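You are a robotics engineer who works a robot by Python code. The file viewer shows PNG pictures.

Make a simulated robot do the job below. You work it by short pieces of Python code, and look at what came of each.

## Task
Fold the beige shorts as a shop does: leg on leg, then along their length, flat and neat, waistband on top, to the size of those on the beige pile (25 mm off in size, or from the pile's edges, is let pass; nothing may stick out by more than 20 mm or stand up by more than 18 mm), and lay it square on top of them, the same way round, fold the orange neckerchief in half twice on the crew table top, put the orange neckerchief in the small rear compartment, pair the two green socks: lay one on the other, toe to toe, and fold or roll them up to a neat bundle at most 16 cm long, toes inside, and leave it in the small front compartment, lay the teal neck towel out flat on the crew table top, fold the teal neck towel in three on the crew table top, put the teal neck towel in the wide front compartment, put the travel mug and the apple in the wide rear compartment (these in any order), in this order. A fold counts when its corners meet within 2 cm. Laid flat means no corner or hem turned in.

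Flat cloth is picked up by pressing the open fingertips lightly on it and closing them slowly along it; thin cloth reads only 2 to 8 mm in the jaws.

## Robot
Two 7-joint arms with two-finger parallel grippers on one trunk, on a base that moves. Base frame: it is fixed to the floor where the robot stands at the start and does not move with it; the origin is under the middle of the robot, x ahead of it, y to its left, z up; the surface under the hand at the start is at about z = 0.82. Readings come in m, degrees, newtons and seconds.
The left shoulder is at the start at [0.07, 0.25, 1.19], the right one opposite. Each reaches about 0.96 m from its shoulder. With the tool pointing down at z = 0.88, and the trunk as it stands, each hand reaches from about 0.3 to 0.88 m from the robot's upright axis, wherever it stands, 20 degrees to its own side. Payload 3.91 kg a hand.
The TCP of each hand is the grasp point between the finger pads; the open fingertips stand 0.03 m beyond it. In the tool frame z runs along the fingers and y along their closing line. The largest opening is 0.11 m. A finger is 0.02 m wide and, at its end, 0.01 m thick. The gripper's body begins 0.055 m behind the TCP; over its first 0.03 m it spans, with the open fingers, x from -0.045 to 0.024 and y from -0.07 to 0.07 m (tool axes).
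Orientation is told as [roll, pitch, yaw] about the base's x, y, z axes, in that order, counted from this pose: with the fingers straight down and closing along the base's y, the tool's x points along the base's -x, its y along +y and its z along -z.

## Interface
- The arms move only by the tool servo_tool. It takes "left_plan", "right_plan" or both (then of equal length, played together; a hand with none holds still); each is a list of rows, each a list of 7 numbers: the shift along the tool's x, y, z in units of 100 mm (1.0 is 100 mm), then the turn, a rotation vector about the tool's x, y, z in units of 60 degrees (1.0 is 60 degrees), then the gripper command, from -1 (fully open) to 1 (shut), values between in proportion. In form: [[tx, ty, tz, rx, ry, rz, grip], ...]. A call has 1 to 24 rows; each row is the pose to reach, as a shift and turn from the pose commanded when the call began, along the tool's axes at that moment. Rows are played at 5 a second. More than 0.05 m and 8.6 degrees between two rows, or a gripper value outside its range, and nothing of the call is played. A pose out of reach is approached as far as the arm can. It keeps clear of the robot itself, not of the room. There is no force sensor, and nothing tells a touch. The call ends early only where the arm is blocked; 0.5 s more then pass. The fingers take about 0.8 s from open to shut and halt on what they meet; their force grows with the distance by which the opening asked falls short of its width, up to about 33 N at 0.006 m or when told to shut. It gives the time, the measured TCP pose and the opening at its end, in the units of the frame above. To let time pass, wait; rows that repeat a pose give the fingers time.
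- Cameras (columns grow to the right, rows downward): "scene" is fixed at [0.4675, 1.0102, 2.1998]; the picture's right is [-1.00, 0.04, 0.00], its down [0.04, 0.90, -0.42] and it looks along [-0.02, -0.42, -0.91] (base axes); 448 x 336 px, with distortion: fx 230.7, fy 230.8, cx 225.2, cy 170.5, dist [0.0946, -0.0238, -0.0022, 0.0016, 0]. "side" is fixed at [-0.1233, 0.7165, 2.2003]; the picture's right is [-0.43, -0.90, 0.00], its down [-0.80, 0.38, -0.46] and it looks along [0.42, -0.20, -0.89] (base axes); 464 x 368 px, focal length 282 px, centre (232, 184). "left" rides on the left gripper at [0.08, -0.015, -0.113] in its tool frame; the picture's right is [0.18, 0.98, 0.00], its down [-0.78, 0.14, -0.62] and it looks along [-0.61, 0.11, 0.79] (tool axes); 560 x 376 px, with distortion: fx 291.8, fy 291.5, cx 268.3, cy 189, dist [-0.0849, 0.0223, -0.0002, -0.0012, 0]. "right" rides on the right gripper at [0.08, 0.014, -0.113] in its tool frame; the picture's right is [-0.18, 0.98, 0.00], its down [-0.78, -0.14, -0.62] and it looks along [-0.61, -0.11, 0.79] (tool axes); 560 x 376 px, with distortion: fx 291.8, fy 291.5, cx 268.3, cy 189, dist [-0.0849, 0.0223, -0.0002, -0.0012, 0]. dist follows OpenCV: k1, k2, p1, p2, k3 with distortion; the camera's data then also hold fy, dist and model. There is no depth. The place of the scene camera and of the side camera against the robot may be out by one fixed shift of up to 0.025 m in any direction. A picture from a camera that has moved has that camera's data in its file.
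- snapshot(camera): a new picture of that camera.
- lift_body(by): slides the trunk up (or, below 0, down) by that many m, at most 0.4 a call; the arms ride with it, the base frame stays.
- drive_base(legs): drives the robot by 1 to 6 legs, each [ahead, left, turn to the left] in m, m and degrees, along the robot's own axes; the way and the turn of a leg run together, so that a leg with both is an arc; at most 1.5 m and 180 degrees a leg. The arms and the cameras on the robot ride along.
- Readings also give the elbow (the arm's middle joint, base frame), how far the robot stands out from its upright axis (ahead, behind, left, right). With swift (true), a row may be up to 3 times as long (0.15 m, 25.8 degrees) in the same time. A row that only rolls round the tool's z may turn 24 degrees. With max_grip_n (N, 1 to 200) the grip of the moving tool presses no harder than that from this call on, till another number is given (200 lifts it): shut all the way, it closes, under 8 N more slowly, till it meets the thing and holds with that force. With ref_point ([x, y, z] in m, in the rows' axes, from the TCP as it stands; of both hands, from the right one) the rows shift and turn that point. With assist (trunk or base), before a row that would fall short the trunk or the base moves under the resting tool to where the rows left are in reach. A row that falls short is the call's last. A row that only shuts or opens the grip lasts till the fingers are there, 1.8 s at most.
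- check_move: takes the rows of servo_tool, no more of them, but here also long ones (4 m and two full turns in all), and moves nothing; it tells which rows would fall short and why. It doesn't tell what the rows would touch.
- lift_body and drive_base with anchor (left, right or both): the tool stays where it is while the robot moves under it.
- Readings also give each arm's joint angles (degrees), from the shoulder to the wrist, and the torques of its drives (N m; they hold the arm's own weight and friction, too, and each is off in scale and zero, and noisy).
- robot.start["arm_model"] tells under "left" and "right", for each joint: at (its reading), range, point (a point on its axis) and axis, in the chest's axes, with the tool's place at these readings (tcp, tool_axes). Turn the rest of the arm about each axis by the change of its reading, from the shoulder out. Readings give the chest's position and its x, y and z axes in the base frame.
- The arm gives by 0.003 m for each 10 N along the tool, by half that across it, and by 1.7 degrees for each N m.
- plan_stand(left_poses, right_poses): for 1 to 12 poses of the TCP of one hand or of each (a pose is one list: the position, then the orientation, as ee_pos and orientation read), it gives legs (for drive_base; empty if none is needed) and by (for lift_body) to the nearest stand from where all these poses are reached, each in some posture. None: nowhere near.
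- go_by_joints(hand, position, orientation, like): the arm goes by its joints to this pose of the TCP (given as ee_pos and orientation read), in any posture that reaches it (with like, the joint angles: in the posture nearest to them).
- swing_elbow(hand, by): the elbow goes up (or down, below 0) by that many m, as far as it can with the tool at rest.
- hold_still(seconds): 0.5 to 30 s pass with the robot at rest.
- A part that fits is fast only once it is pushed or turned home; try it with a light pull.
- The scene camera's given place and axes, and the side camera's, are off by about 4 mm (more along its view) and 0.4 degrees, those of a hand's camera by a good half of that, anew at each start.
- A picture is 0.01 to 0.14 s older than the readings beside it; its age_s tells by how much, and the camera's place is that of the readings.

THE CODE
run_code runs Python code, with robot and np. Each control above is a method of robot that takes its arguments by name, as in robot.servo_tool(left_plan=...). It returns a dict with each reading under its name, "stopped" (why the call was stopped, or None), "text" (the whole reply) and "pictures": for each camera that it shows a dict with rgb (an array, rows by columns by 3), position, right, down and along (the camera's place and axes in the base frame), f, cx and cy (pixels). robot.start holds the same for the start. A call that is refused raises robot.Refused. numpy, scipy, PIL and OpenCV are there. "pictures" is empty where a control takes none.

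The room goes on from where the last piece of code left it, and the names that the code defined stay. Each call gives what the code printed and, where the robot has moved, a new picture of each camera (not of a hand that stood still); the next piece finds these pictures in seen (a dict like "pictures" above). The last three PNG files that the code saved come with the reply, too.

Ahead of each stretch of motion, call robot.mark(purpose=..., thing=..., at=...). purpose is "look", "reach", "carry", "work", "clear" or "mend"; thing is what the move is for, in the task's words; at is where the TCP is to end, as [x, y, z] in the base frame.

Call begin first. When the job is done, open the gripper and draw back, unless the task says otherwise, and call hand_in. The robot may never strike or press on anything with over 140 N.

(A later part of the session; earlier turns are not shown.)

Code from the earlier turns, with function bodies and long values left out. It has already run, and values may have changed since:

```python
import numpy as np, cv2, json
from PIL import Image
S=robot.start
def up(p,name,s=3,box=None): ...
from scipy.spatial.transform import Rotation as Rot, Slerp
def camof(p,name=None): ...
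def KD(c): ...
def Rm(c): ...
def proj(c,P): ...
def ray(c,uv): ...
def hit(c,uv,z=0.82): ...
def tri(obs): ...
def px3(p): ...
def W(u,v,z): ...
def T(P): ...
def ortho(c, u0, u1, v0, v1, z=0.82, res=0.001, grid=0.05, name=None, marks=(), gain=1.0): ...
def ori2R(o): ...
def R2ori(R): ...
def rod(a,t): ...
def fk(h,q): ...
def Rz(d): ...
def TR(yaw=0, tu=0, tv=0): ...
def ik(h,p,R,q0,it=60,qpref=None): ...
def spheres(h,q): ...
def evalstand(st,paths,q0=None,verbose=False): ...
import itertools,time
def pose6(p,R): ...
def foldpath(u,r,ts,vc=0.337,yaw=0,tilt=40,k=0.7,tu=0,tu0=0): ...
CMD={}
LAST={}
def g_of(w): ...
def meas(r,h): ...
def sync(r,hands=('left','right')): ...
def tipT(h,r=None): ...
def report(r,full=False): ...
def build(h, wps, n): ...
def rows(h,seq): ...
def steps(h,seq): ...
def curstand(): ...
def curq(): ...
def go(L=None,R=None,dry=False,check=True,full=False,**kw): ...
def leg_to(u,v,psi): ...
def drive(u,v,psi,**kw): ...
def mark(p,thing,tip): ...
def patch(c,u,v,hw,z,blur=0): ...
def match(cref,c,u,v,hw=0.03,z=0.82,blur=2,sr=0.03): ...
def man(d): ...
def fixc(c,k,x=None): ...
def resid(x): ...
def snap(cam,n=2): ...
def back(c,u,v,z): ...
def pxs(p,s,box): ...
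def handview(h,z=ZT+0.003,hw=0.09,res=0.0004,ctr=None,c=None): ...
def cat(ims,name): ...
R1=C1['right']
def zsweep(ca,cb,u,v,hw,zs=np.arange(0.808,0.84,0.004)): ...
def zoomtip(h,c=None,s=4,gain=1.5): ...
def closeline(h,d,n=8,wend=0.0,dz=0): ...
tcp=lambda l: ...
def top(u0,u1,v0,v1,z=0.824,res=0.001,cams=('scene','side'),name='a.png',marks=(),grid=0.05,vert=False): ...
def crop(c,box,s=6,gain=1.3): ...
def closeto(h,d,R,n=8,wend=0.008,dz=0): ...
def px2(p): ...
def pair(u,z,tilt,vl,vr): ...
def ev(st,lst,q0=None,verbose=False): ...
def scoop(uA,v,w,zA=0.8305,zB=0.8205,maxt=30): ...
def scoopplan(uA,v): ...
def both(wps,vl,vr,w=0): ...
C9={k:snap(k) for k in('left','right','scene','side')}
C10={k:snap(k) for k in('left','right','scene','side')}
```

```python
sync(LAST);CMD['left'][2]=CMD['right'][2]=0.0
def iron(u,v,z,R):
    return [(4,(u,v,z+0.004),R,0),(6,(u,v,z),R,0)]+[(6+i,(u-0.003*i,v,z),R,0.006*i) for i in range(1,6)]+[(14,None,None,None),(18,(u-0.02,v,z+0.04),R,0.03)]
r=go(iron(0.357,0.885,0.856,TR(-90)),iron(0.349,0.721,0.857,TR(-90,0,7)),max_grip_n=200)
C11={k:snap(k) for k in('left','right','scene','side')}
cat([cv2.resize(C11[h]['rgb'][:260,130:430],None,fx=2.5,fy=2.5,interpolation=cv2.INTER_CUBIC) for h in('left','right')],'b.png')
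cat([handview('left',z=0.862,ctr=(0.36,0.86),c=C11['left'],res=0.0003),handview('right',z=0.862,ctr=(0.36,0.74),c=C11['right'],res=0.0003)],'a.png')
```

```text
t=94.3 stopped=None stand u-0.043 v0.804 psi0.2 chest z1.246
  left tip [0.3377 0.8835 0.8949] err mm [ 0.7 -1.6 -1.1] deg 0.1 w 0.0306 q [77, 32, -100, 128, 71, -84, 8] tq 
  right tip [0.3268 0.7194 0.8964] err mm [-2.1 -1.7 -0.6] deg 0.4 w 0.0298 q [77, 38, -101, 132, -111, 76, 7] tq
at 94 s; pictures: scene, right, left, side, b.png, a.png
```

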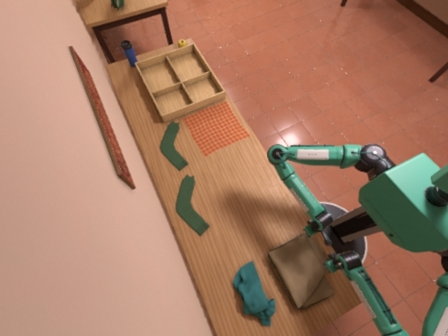

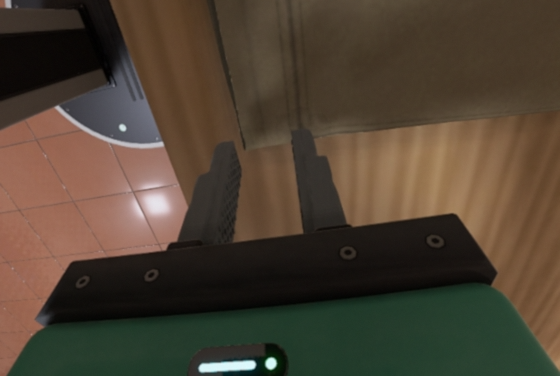

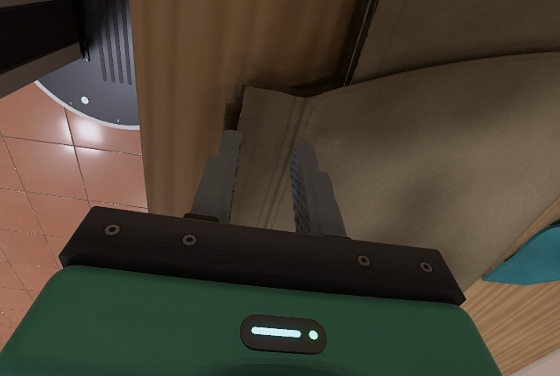

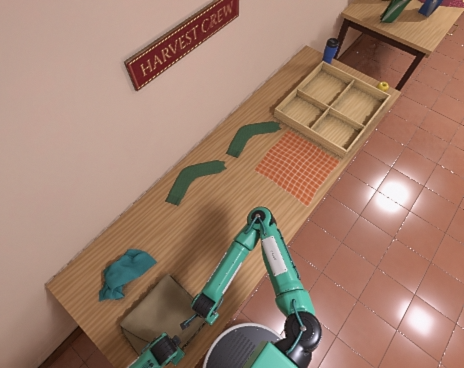

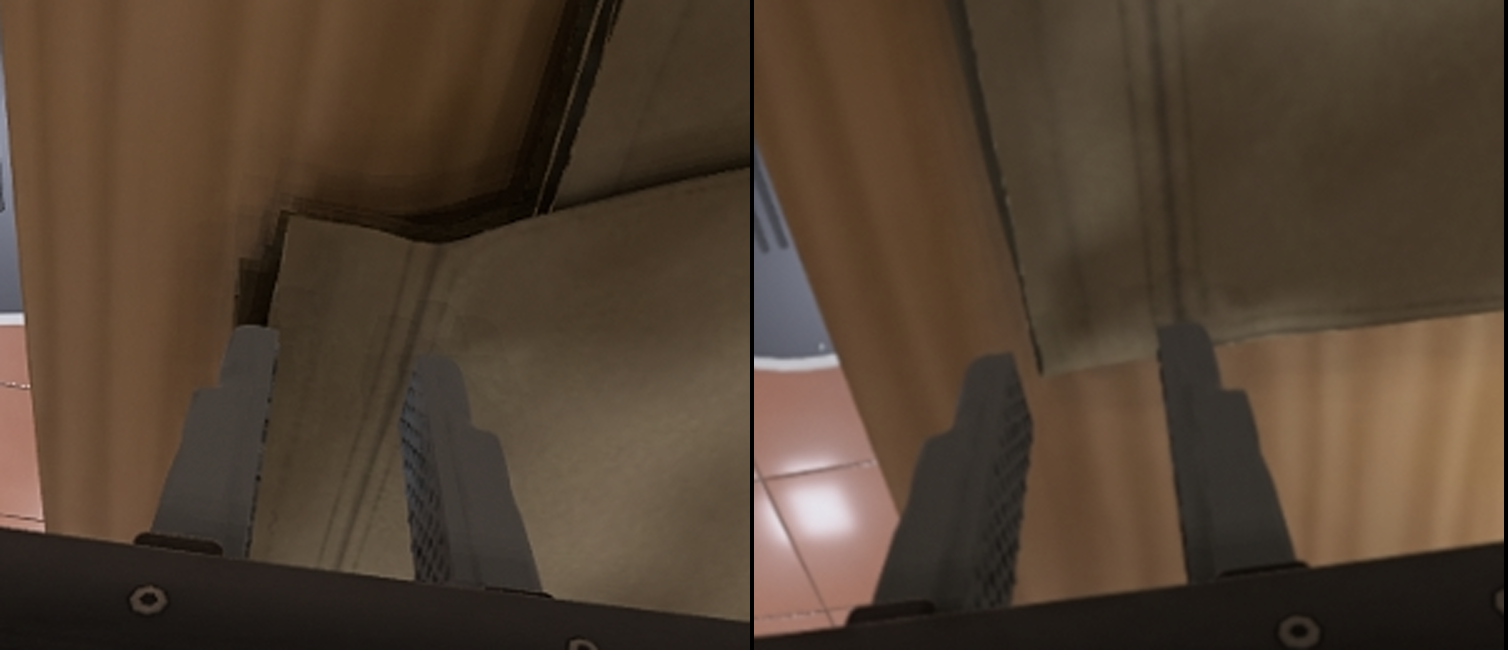

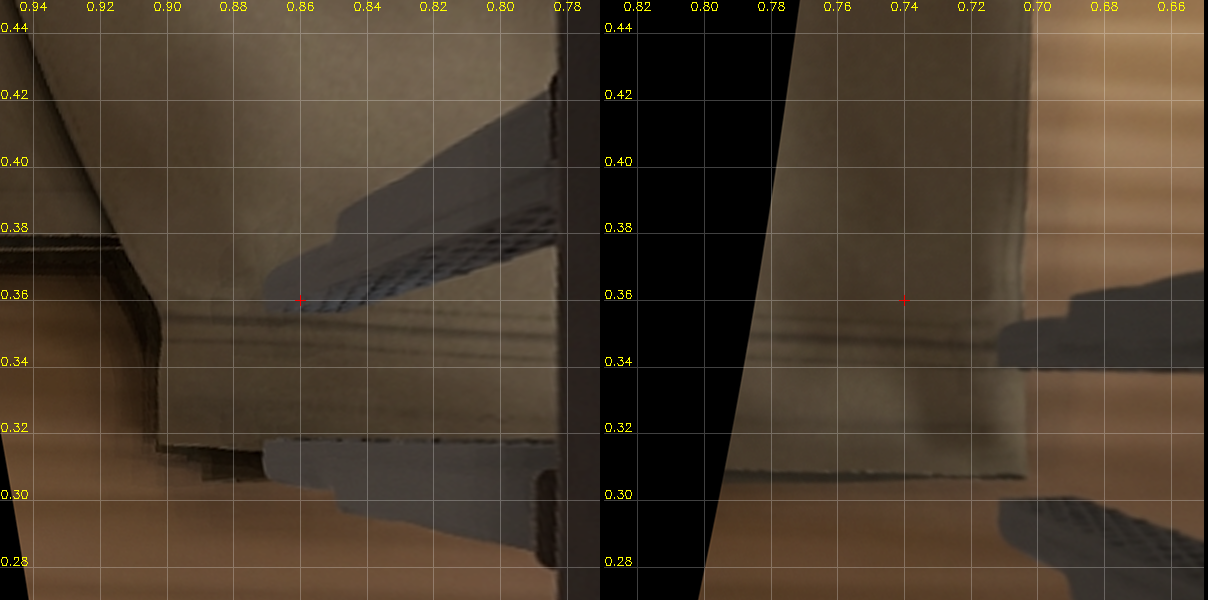

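```python
R0c=fixc(S['pictures']['right'],'right');sd0=fixc(S['pictures']['side'],'side');sc0=fixc(S['pictures']['scene'],'scene')
def p2(p): return (np.array(p,float)+0.5)/2-0.5
bt=np.array([260,20])
print('cross',[T(a) if i==0 else np.round(a,4) for i,a in enumerate(tri([(R0c,p2((646,441))),(sd0,pxs((418,522),6,bt)),(sc0,px3((545,245)))]))])
print('front mid',[T(a) if i==0 else np.round(a,4) for i,a in enumerate(tri([(R0c,p2((468,230))),(sd0,pxs((626,640),6,bt)),(sc0,px3((630,213)))]))])
print('left mid',[T(a) if i==0 else np.round(a,4) for i,a in enumerate(tri([(R0c,p2((922,312))),(sd0,pxs((306,650),6,bt)),(sc0,px3((579,311)))]))])
ims=[ortho(c,0.2,0.85,-1.12,-0.3,z=0.895,res=0.001) for c in (R0c,C11['side'])]
cat(ims,'a.png')
ims=[ortho(c,0.2,0.85,-1.12,-0.3,z=0.895,res=0.001) for c in (R1,C11['scene'])]
cat(ims,'b.png')
ims=[ortho(c,0.22,0.72,-0.46,0.04,z=0.821,res=0.001) for c in (R0c,C11['scene'],C11['side'])]
cat(ims,'c.png')
```

```text
cross [array([ 0.5301, -0.6469,  0.8863]), array([0.0024, 0.0007, 0.0023])]
front mid [array([ 0.2931, -0.6483,  0.8868]), array([0.0011, 0.0035, 0.0028])]
left mid [array([ 0.5316, -0.4198,  0.8899]), array([0.0052, 0.0068, 0.0071])]
at 94 s; pictures: a.png, b.png, c.png
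```

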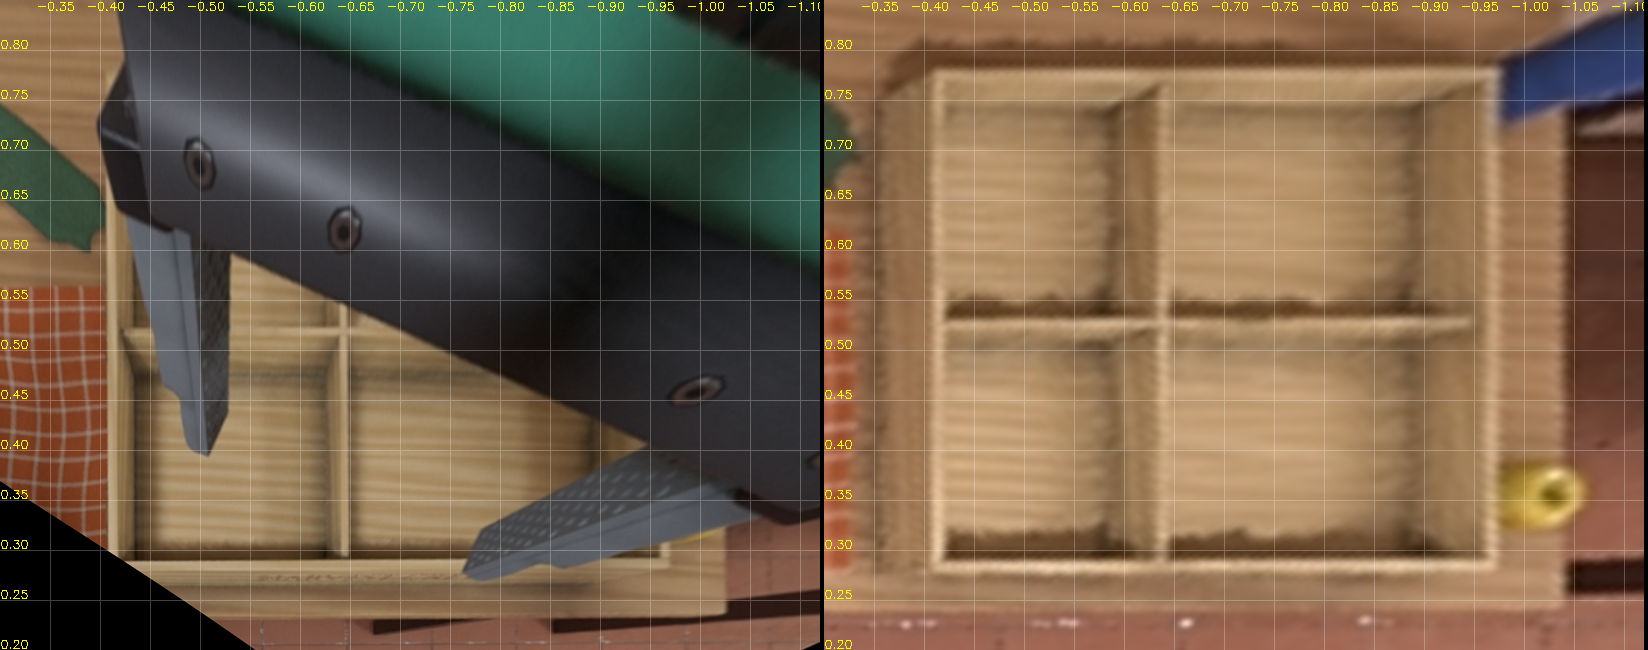

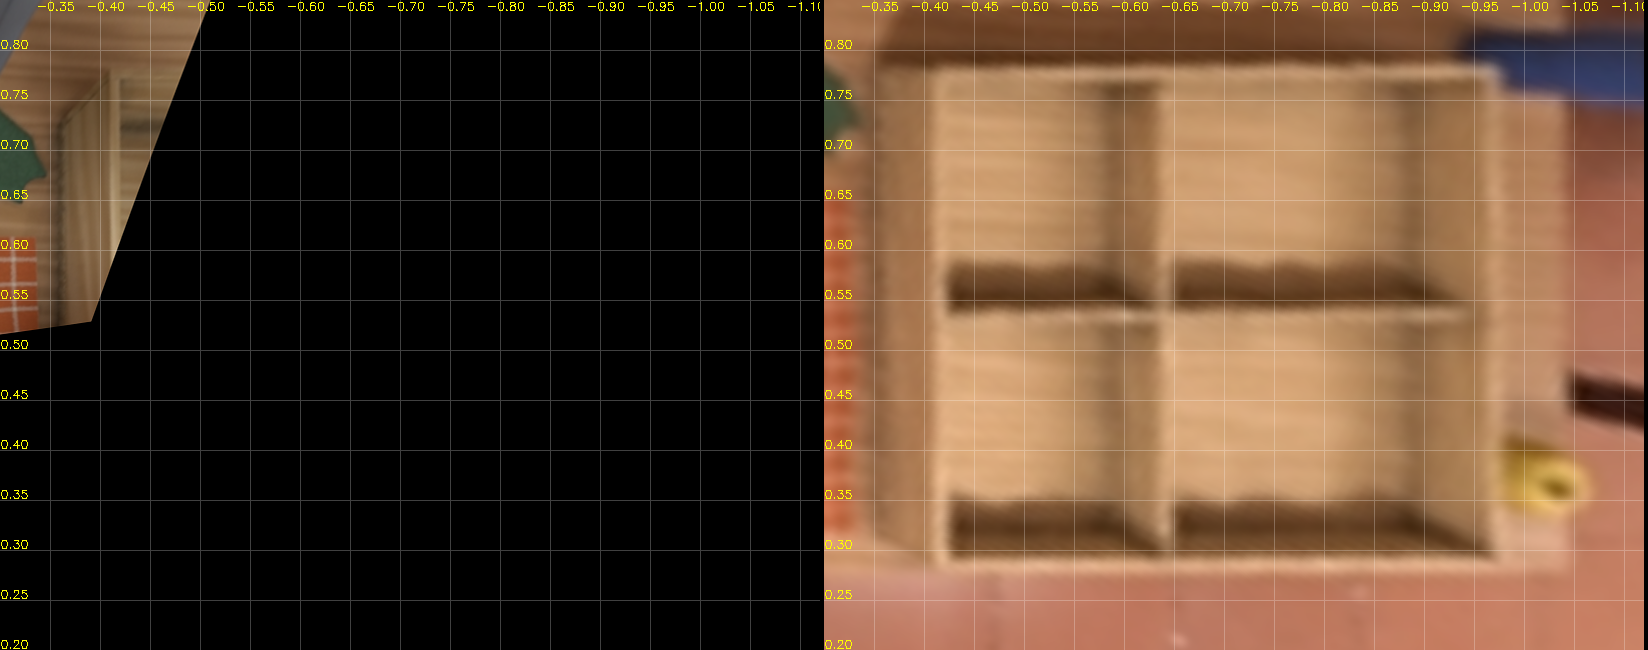

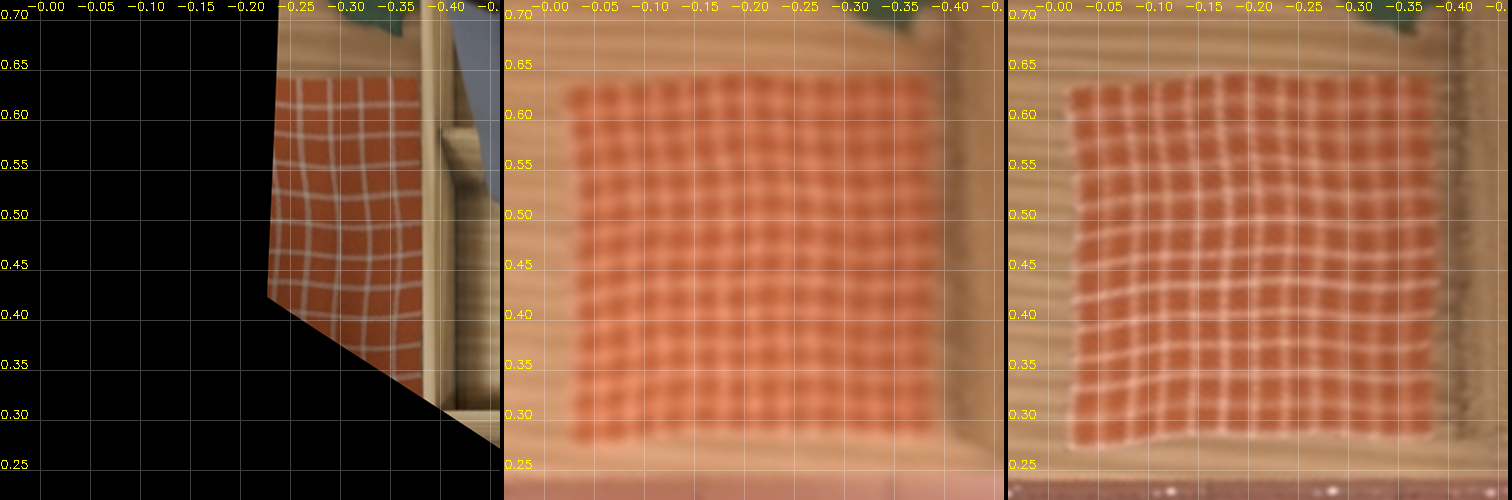

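```python
def arcv(u0,u1,v0,v1,tilt,ts,k=0.75):
    o=[]
    for t in ts:
        a=np.pi*t;R=TR(0,0,-tilt*t)
        o.append((W(u0+(u1-u0)*t,(v0+v1)/2-(v1-v0)/2*np.cos(a),0.82+k*abs(v1-v0)/2*np.sin(a)+0.01*t),R))
    return tcp(o)
ts=[0,0.2,0.4,0.6,0.8,1]
for u0,psi,zc in itertools.product([-0.07,-0.04],[12,20,26],[1.246]):
    print(u0,psi,zc,[(v0,[float(x) for x in evalstand((u0,v0,psi,zc),{'left':arcv(0.3,0.288,-0.36,-0.045,35,ts),'right':arcv(0.626,0.616,-0.36,-0.045,35,ts)})[:3]]) for v0 in(-0.3,-0.25,-0.2)])
```

```text
-0.07 12 1.246 [(-0.3, [0.1956, 0.151, 0.1]), (-0.25, [0.0598, 0.128, 0.09]), (-0.2, [0.0276, 0.113, 0.086])]
-0.07 20 1.246 [(-0.3, [0.0836, 0.137, 0.081]), (-0.25, [0.0343, 0.132, 0.073]), (-0.2, [0.0001, 0.112, 0.069])]
-0.07 26 1.246 [(-0.3, [0.0356, 0.14, 0.066]), (-0.25, [0.0032, 0.128, 0.061]), (-0.2, [0.0772, 0.102, 0.063])]
-0.04 12 1.246 [(-0.3, [0.0833, 0.136, 0.071]), (-0.25, [0.0461, 0.137, 0.061]), (-0.2, [0.0114, 0.115, 0.056])]
-0.04 20 1.246 [(-0.3, [0.0399, 0.147, 0.054]), (-0.25, [0.0082, 0.133, 0.044]), (-0.2, [0.0, 0.107, 0.039])]
-0.04 26 1.246 [(-0.3, [0.0185, 0.144, 0.038]), (-0.25, [0.0, 0.124, 0.033]), (-0.2, [0.06, 0.096, 0.035])]
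at 94 s; pictures: none, as the robot has not moved
```

```python
mark('reach','orange neckerchief',(0.30,-0.366,0.82))
r=drive(-0.05,-0.22,21)
CMD['left'][2]=CMD['right'][2]=0.03
C12={k:snap(k) for k in('left','right','scene','side')}
cat([ortho(C12[k],0.25,0.7,0.62,1.08,z=0.862,res=0.0007,marks=[(0.32,0.703),(0.32,0.892),(0.592,0.705),(0.592,0.98),(0.4,1.007)]) for k in('scene','side')],'a.png')
cat([crop(C12['scene'],(255,222,345,320),8,1.1),crop(C12['side'],(110,268,220,368),8,1.1)],'b.png')
```

```text
t=99.6 stopped=None stand u-0.056 v-0.199 psi20.9 chest z1.246
  left tip [0.2722 0.0084 0.8953] err mm [0. 0. 0.] deg 0.0 w 0.0306 q [77, 32, -100, 128, 71, -84, 9] tq 
  right tip [ 0.3202 -0.1466  0.8956] err mm [0. 0. 0.] deg 0.0 w 0.0298 q [77, 38, -101, 132, -111, 76, 7] tq
at 100 s; pictures: scene, right, left, side, a.png, b.png
```

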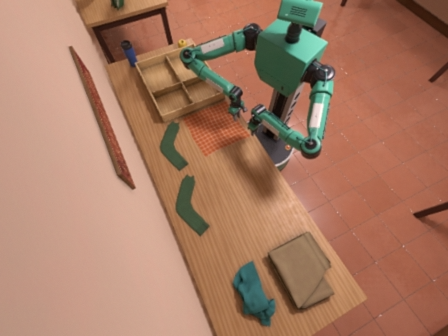

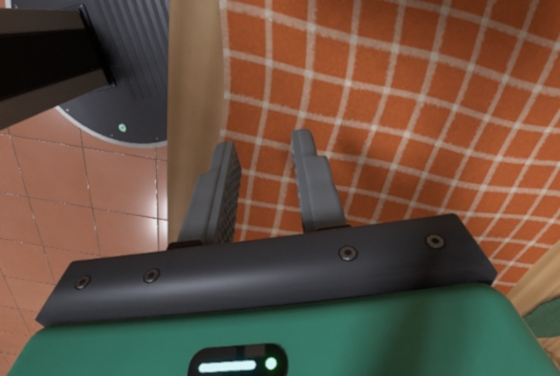

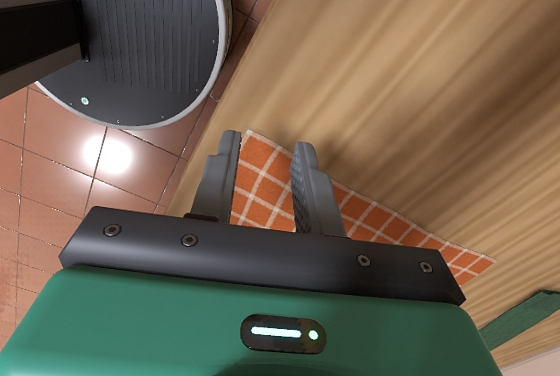

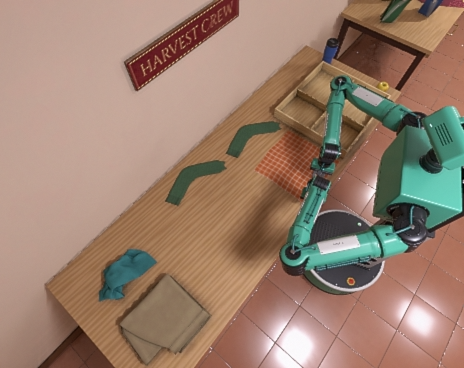

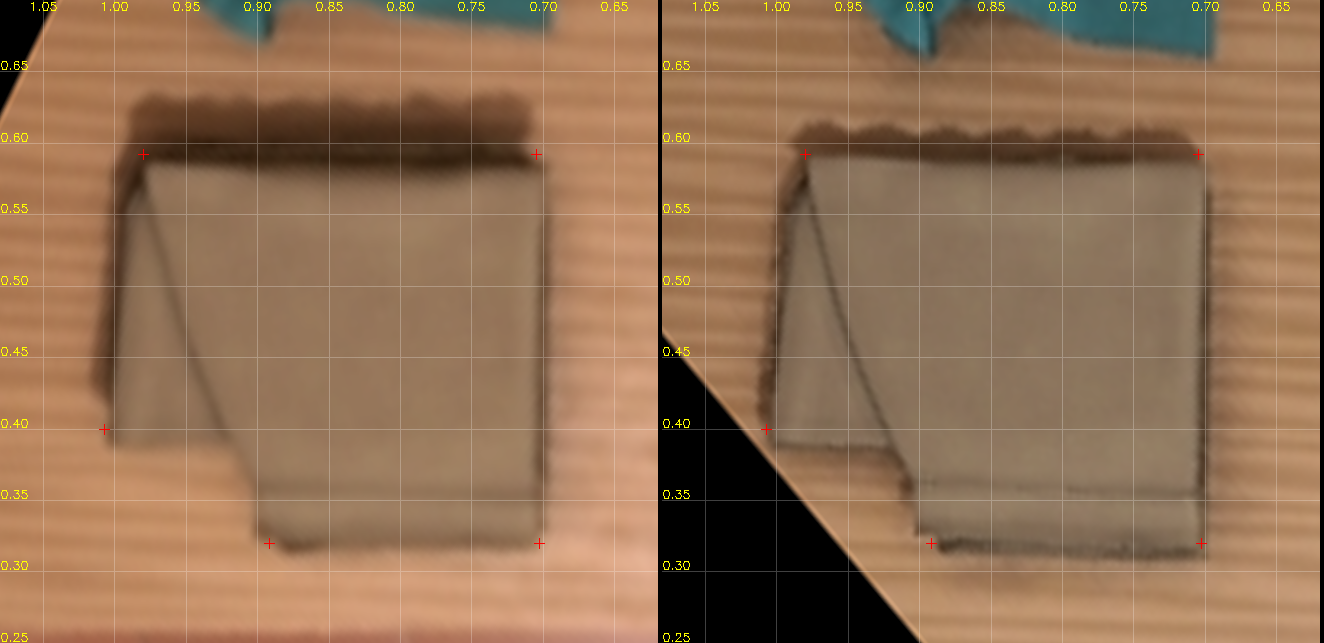

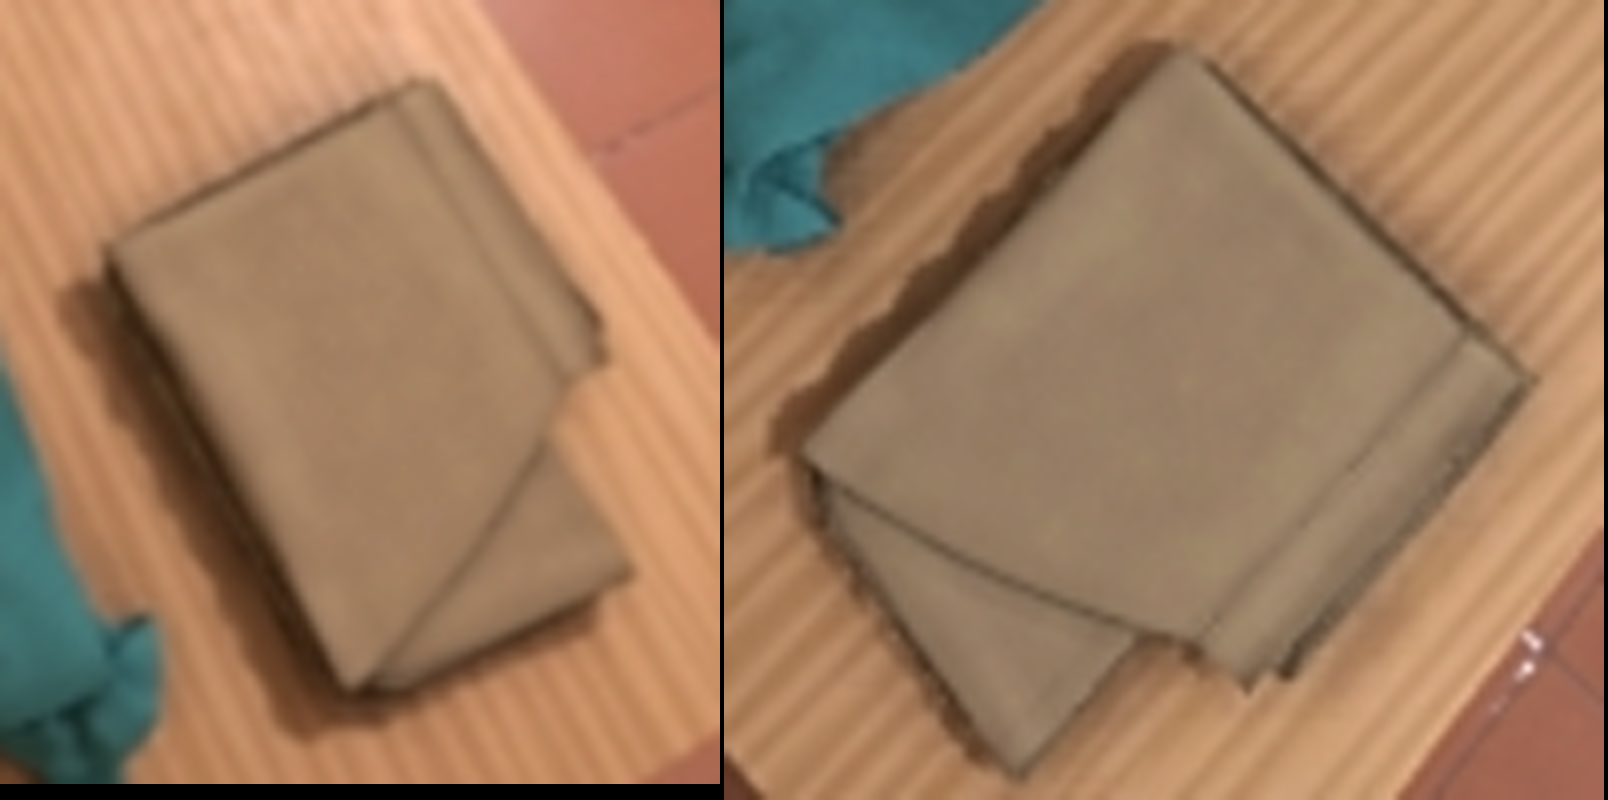

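```python
print(T(hit(C12['left'],[(248,130),(496,261)],0.821)))
Lp=[(8,(0.30,-0.17,0.90),TR(-35),0.03),(16,(0.302,-0.355,0.85),TR(0),0.03)]
Rp=[(8,(0.50,-0.27,0.90),TR(-35),0.03),(16,(0.624,-0.355,0.85),TR(0),0.03)]
go(Lp,Rp,dry=True);
```

```text
[[ 0.2701 -0.0239  0.821 ]
 [ 0.6203 -0.0182  0.821 ]]
steps {'left': [0.028, 5.226], 'right': [0.032, 5.224]} n 16
model err,arm gap,chest gap,margin [0.0011, 0.023, 0.06, 2.0]
left hand would fall short: row 16 (row 16: the arm would meet the robot's body; short by 0.009 m and 1.0 degrees; no clear posture reaches the last pose from here; it does with the base 0.0 m ahead and -0.1 to the left and the trunk moved by -0.15; it does with the tool turned by [-11.0, -28.0, 0.0] degrees about the base axes; with assist the robot looks for a place from which the rows are in reach)
at 100 s; pictures: scene, side
```

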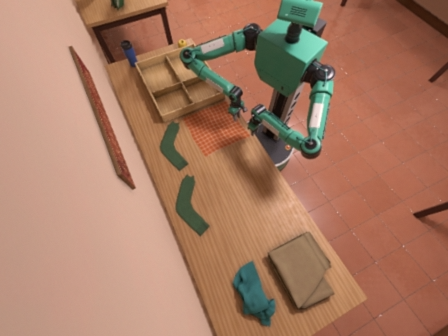

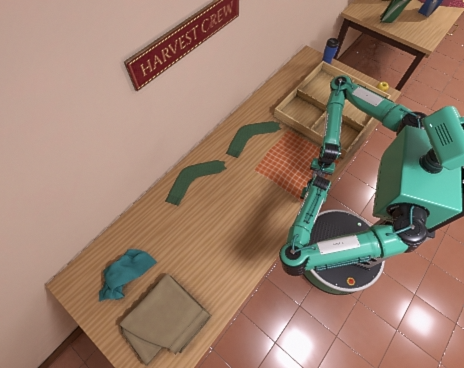

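```python
for st in [(-0.05,-0.25,21,1.19),(-0.04,-0.26,21,1.19),(-0.04,-0.26,21,1.15),(-0.03,-0.27,21,1.19),(-0.04,-0.27,21,1.246)]:
    print(st,[float(x) for x in evalstand(st,{'left':arcv(0.3,0.288,-0.366,-0.045,30,ts),'right':arcv(0.626,0.614,-0.366,-0.045,30,ts)},curq())])
print(robot.plan_stand(left_poses=[pose6(*a) for a in arcv(0.3,0.288,-0.366,-0.045,30,ts)],right_poses=[pose6(*a) for a in arcv(0.626,0.614,-0.366,-0.045,30,ts)])['text'])
```

```text
(-0.05, -0.25, 21, 1.19) [0.0003, 0.119, 0.051, 7.0]
(-0.04, -0.26, 21, 1.19) [0.0001, 0.122, 0.039, 8.0]
(-0.04, -0.26, 21, 1.15) [0.0001, 0.105, 0.039, 7.0]
(-0.03, -0.27, 21, 1.19) [0.0, 0.126, 0.029, 10.0]
(-0.04, -0.27, 21, 1.246) [0.0031, 0.146, 0.042, 2.0]
legs: [[0.075, -0.15, 0.0], [0.0, 0.0, 15.0]]
by: 0.1
at 100 s; pictures: scene, side
```

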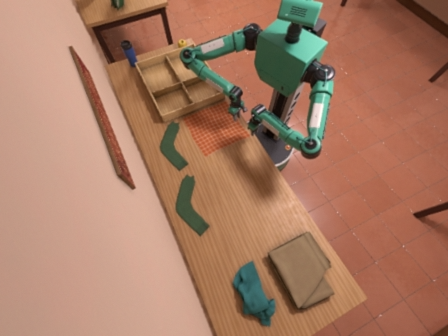

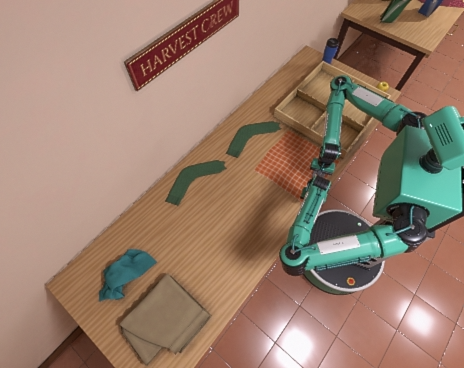

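```python
r=drive(-0.035,-0.267,21)
r=robot.lift_body(by=-0.035);sync(r);report(r)
CMD['left'][2]=CMD['right'][2]=0.03
Lp=[(7,(0.305,-0.21,0.875),TR(-35),0.03),(14,(0.302,-0.355,0.85),TR(0),0.03)]
Rp=[(7,(0.52,-0.29,0.88),TR(-35),0.03),(14,(0.624,-0.355,0.85),TR(0),0.03)]
go(Lp+[(16,(0.302,-0.366,0.819),None,None),(20,(0.295,-0.2,0.94),TR(0,0,-10),0),(24,(0.288,-0.045,0.83),TR(0,0,-30),0)],Rp+[(16,(0.624,-0.366,0.819),None,None),(20,(0.62,-0.2,0.94),TR(0,0,-10),0),(24,(0.61,-0.03,0.83),TR(0,8,-28),0)],dry=True);
```

```text
t=101.2 stopped=None stand u-0.036 v-0.266 psi21.2 chest z1.246
  left tip [ 0.2917 -0.0573  0.8952] err mm [0. 0. 0.] deg 0.0 w 0.0306 q [77, 32, -100, 128, 71, -84, 9] tq 
  right tip [ 0.3398 -0.214   0.8961] err mm [0. 0. 0.] deg 0.0 w 0.0298 q [77, 38, -101, 132, -112, 76, 7] tq 
t=102.3 stopped=None stand u-0.036 v-0.266 psi21.2 chest z1.210
  left tip [ 0.2901 -0.0584  0.8611] err mm [0. 0. 0.] deg 0.0 w 0.0306 q [77, 32, -100, 128, 71, -84, 9] tq 
  right tip [ 0.3408 -0.2128  0.8611] err mm [0. 0. 0.] deg 0.0 w 0.0298 q [77, 38, -101, 132, -111, 76, 7] tq 
steps {'left': [0.07, 6.635], 'right': [0.07, 6.636]} n 24
model err,arm gap,chest gap,margin [0.0, 0.021, 0.037, 9.0]
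every row is in reach
at 102 s; pictures: scene, right, left, side
```

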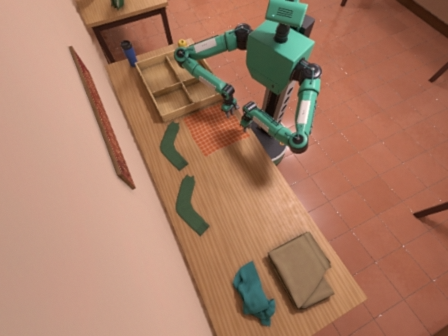

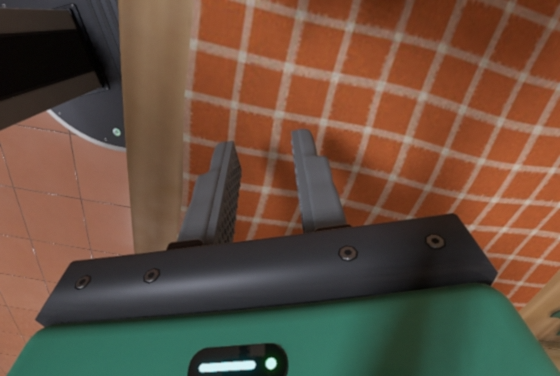

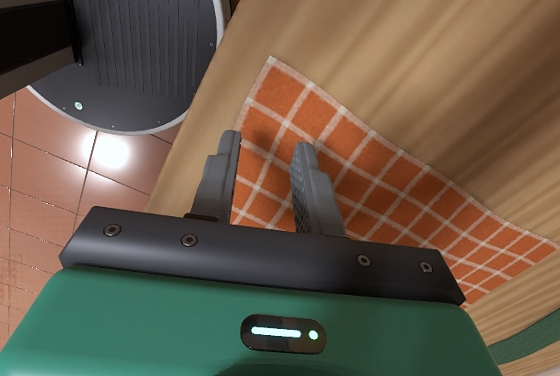

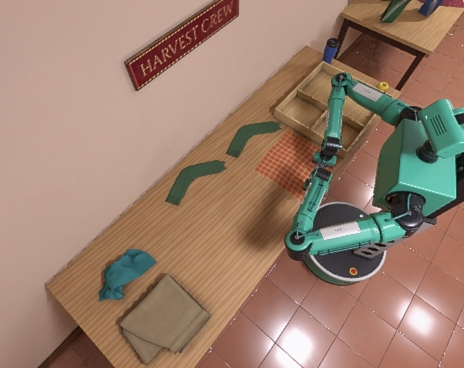

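```python
Lp=[(7,(0.305,-0.20,0.875),TR(-35),0.03),(14,(0.302,-0.357,0.848),TR(0),0.03)]
Rp=[(6,(0.52,-0.29,0.88),TR(-40),0.03),(14,(0.624,-0.357,0.848),TR(0),0.03)]
r=go(Lp,Rp,full=True)
C13={h:snap(h) for h in('left','right')}
cat([handview('left',z=0.821,ctr=(0.31,-0.37),c=C13['left'],res=0.0003,hw=0.07),handview('right',z=0.821,ctr=(0.62,-0.37),c=C13['right'],res=0.0003,hw=0.07)],'a.png')
```

```text
t=106.2 stopped=None stand u-0.036 v-0.266 psi21.2 chest z1.211
  left tip [ 0.305  -0.3574  0.8496] err mm [ 2.8 -0.5  1.6] deg 0.4 w 0.0306 q [64, -13, -95, 101, 65, -96, 94] tq [16.02, -6.27, 8.87, 3.47, 0.05, -0.04, -0.05]
  right tip [ 0.6239 -0.359   0.8485] err mm [-0.1 -2.   0.5] deg 0.1 w 0.0298 q [86, 54, -105, 99, -96, 72, -112] tq [20.81, 1.55, 9.67, 1.33, 0.01, 0.02, 0.01]
at 106 s; pictures: scene, right, left, side, a.png
```

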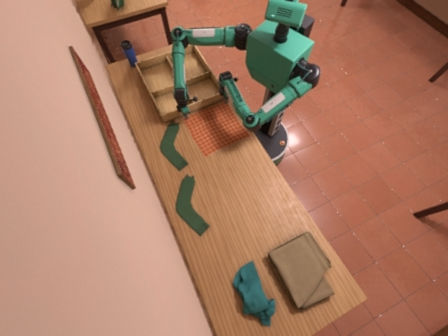

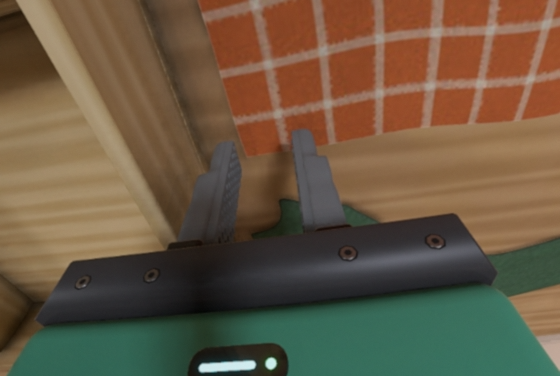

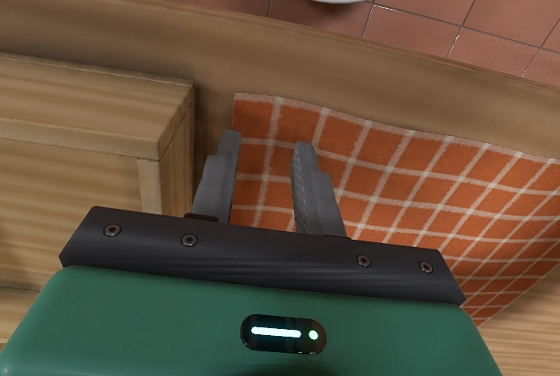

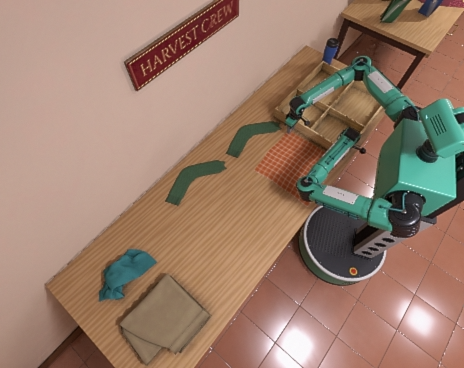

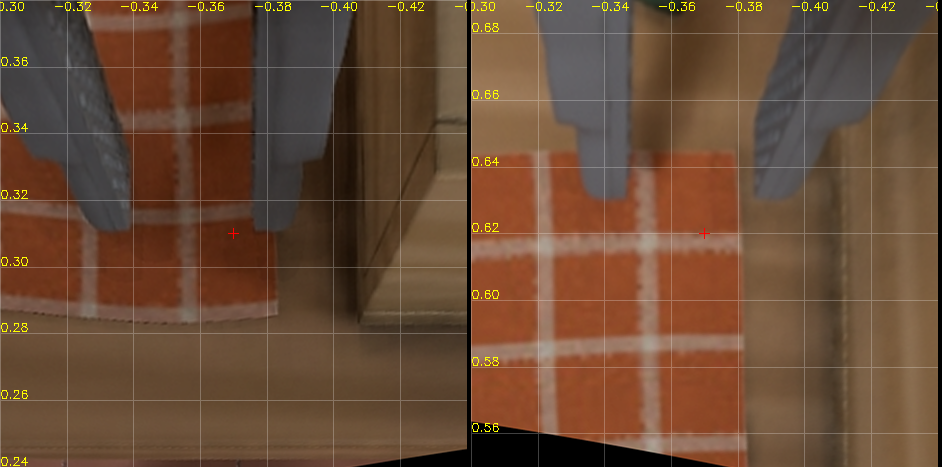

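```python
zs=np.arange(0.86,0.92,0.001);d=[np.linalg.norm(T(hit(C13['left'],(158,159),z))[:2]-[0.283,-0.408]) for z in zs];zr=zs[int(np.argmin(d))];print('rim z',zr,min(d))
assert zr<0.899
sync(LAST);CMD['left'][2]=CMD['right'][2]=0.03
def pinch(p,R,d,w=0.03,zp=0.8185,k0=0,n=6):
    # come down, press, close while the centre shifts by d
    o=[(k0+3,(p[0],p[1],zp+0.007),R,w),(k0+5,(p[0],p[1],zp),R,w)]
    o+=[(k0+5+i,(p[0]+d[0]*i/n,p[1]+d[1]*i/n,zp),R,w*(1-i/n)) for i in range(1,n+1)]
    return o+[(k0+6+n,None,None,0)]
mark('work','orange neckerchief',(0.301,-0.352,0.82))
r=go(pinch((0.301,-0.364),TR(0),(0,0.011)),pinch((0.630,-0.361),TR(0),(0,0.011)),full=True)
cat([zoomtip('left',None,3,1.3),zoomtip('right',None,3,1.3)],'b.png')
```

```text
rim z 0.902 0.004381484203028774
Traceback (most recent call last):
  File "code54", line 3, in <module>
    assert zr<0.899
           ^^^^^^^^
AssertionError
at 106 s; pictures: none, as the robot has not moved
```

```python
ims=[]
for z in (0.89,0.90):
    ims.append(np.hstack([ortho(C13['left'],0.26,0.36,-0.47,-0.37,z=z,res=0.0003,grid=0.01),ortho(C13['right'],0.54,0.64,-0.47,-0.37,z=z,res=0.0003,grid=0.01),ortho(R0c,0.26,0.36,-0.47,-0.37,z=z,res=0.0003,grid=0.01),ortho(R1,0.70,0.80,-0.47,-0.37,z=z,res=0.0003,grid=0.01)]))
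Image.fromarray(np.vstack(ims)).save('a.png')
```

```text
at 106 s; pictures: a.png
```

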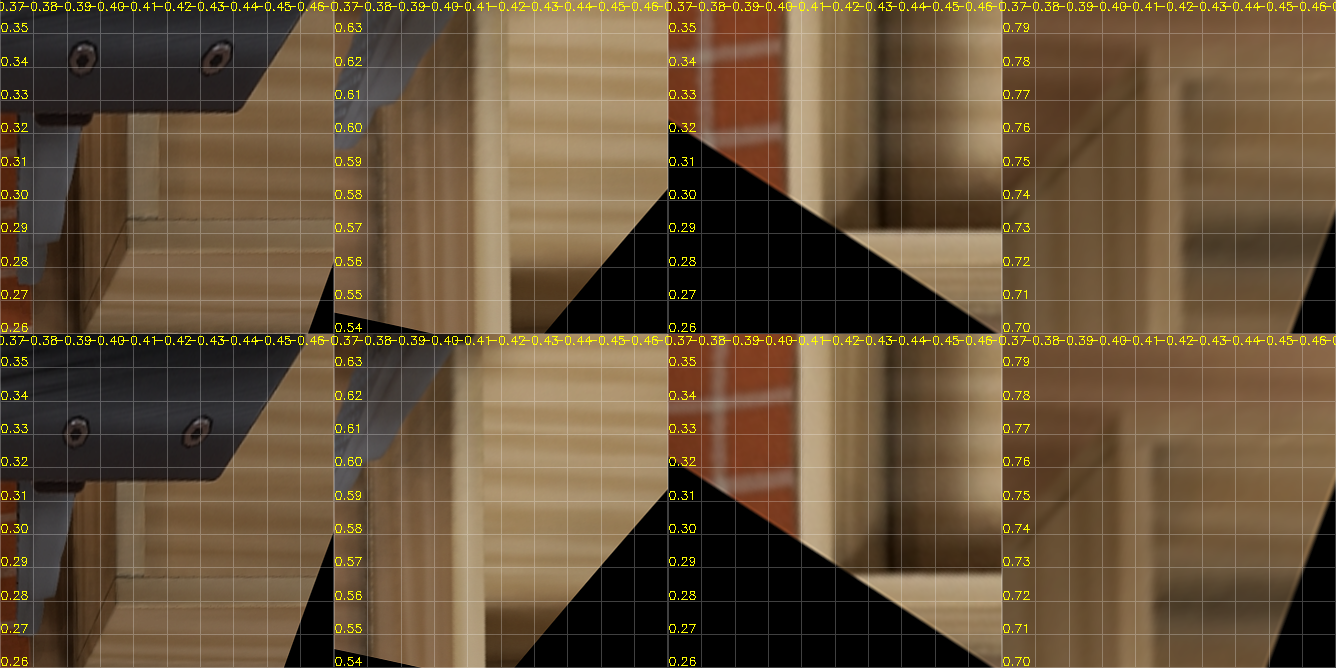

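```python
sync(LAST);CMD['left'][2]=CMD['right'][2]=0.03
def pinch(p,R,d,w=0.03,zp=0.8185,k0=0,n=6):
    # come down, press, close while the centre shifts by d
    o=[(k0+3,(p[0],p[1],zp+0.007),R,w),(k0+5,(p[0],p[1],zp),R,w)]
    o+=[(k0+5+i,(p[0]+d[0]*i/n,p[1]+d[1]*i/n,zp),R,w*(1-i/n)) for i in range(1,n+1)]
    return o+[(k0+6+n,None,None,0)]
mark('work','orange neckerchief',(0.301,-0.352,0.82))
r=go(pinch((0.301,-0.364),TR(0),(0,0.011)),pinch((0.630,-0.361),TR(0),(0,0.011)),full=True)
cat([zoomtip('left',None,3,1.3),zoomtip('right',None,3,1.3)],'b.png')
```

```text
t=108.8 stopped=None stand u-0.036 v-0.266 psi21.2 chest z1.211
  left tip [ 0.2983 -0.3526  0.8217] err mm [-2.7  0.6  3.2] deg 0.5 w 0.0023 q [62, -12, -98, 101, 63, -94, 92] tq [13.68, -2.75, 4.45, 1.75, 0.34, -0.62, 0.05]
  right tip [ 0.6299 -0.3485  0.8217] err mm [-0.1  1.5  3.2] deg 0.2 w 0.0018 q [83, 51, -105, 96, -97, 70, -113] tq [19.85, 1.4, 8.83, 0.87, -0.31, -0.37, 0.07]
at 109 s; pictures: scene, right, left, side, b.png
```

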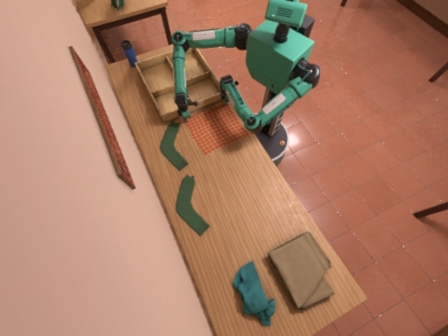

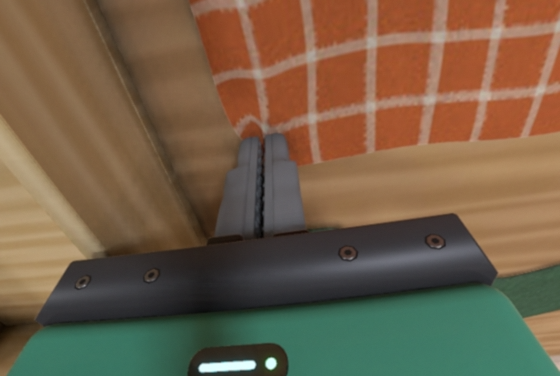

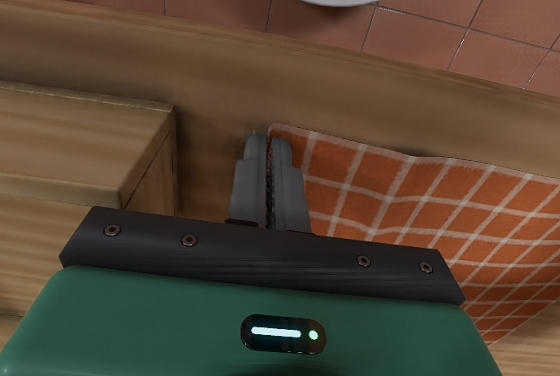

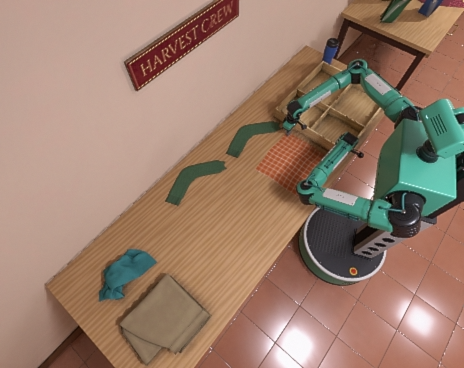

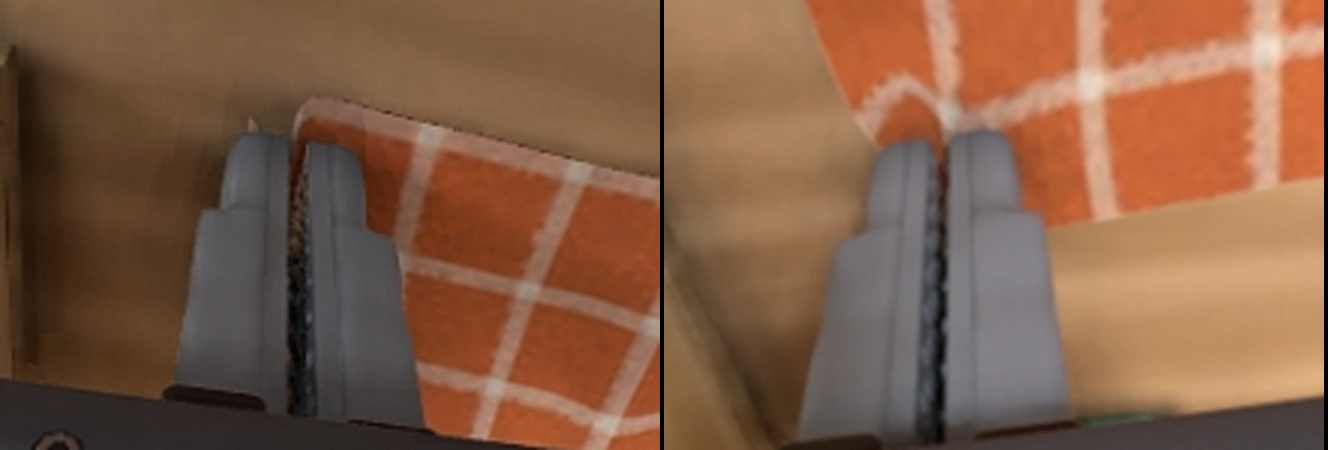

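```python
mark('work','orange neckerchief',(0.284,-0.055,0.83))
def arcw(p0,p1,R0_,R1_,n=16,k=0.75,z0=0.82,z1=0.829,w=0,k0=0,step=2):
    p0=np.array(p0[:2]);p1=np.array(p1[:2]);r=np.linalg.norm(p1-p0)/2;sl=Slerp([0,1],Rot.from_matrix([R0_,R1_]));o=[]
    for i in list(range(step,n,step))+[n]:
        t=i/n;t=0.5*t+0.5*(3*t*t-2*t**3);a=np.pi*t;s=(1-np.cos(a))/2
        s=0.7*s+0.3*t
        p=p0+(p1-p0)*s
        o.append((k0+i,(p[0],p[1],z0+(z1-z0)*t+k*r*np.sin(a)),sl(max(0,(t-0.2)/0.8)).as_matrix(),w))
    return o
Lp=arcw(tipT('left'),(0.285,-0.055),TR(0),TR(0,0,-30),n=18);Rp=arcw(tipT('right'),(0.616,-0.052),TR(0),TR(0,6,-30),n=18)
go(Lp,Rp,dry=True)
r=go(Lp,Rp)
top(0.22,0.72,-0.3,0.1,z=0.822)
C14={h:snap(h) for h in('left','right')}
cat([handview('left',z=0.822,ctr=(0.31,-0.06),c=C14['left'],res=0.0003,hw=0.08),handview('right',z=0.822,ctr=(0.61,-0.06),c=C14['right'],res=0.0003,hw=0.08)],'b.png')
```

```text
steps {'left': [0.03, 2.634], 'right': [0.03, 2.686]} n 18
model err,arm gap,chest gap,margin [0.0, 0.13, 0.037, 11.0]
every row is in reach
t=113.7 stopped=None stand u-0.036 v-0.266 psi21.2 chest z1.211
  left tip [ 0.2841 -0.0526  0.8274] err mm [-0.8  2.5 -1.6] deg 0.3 w 0.0019 q [49, 48, -77, 124, 78, -67, 48] tq 
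  right tip [ 0.6166 -0.0498  0.8295] err mm [0.4 2.  0.6] deg 0.6 w 0.0018 q [81, -8, -112, 42, -96, 96, -107] tq
at 114 s; pictures: scene, right, left, side, a.png, b.png
```

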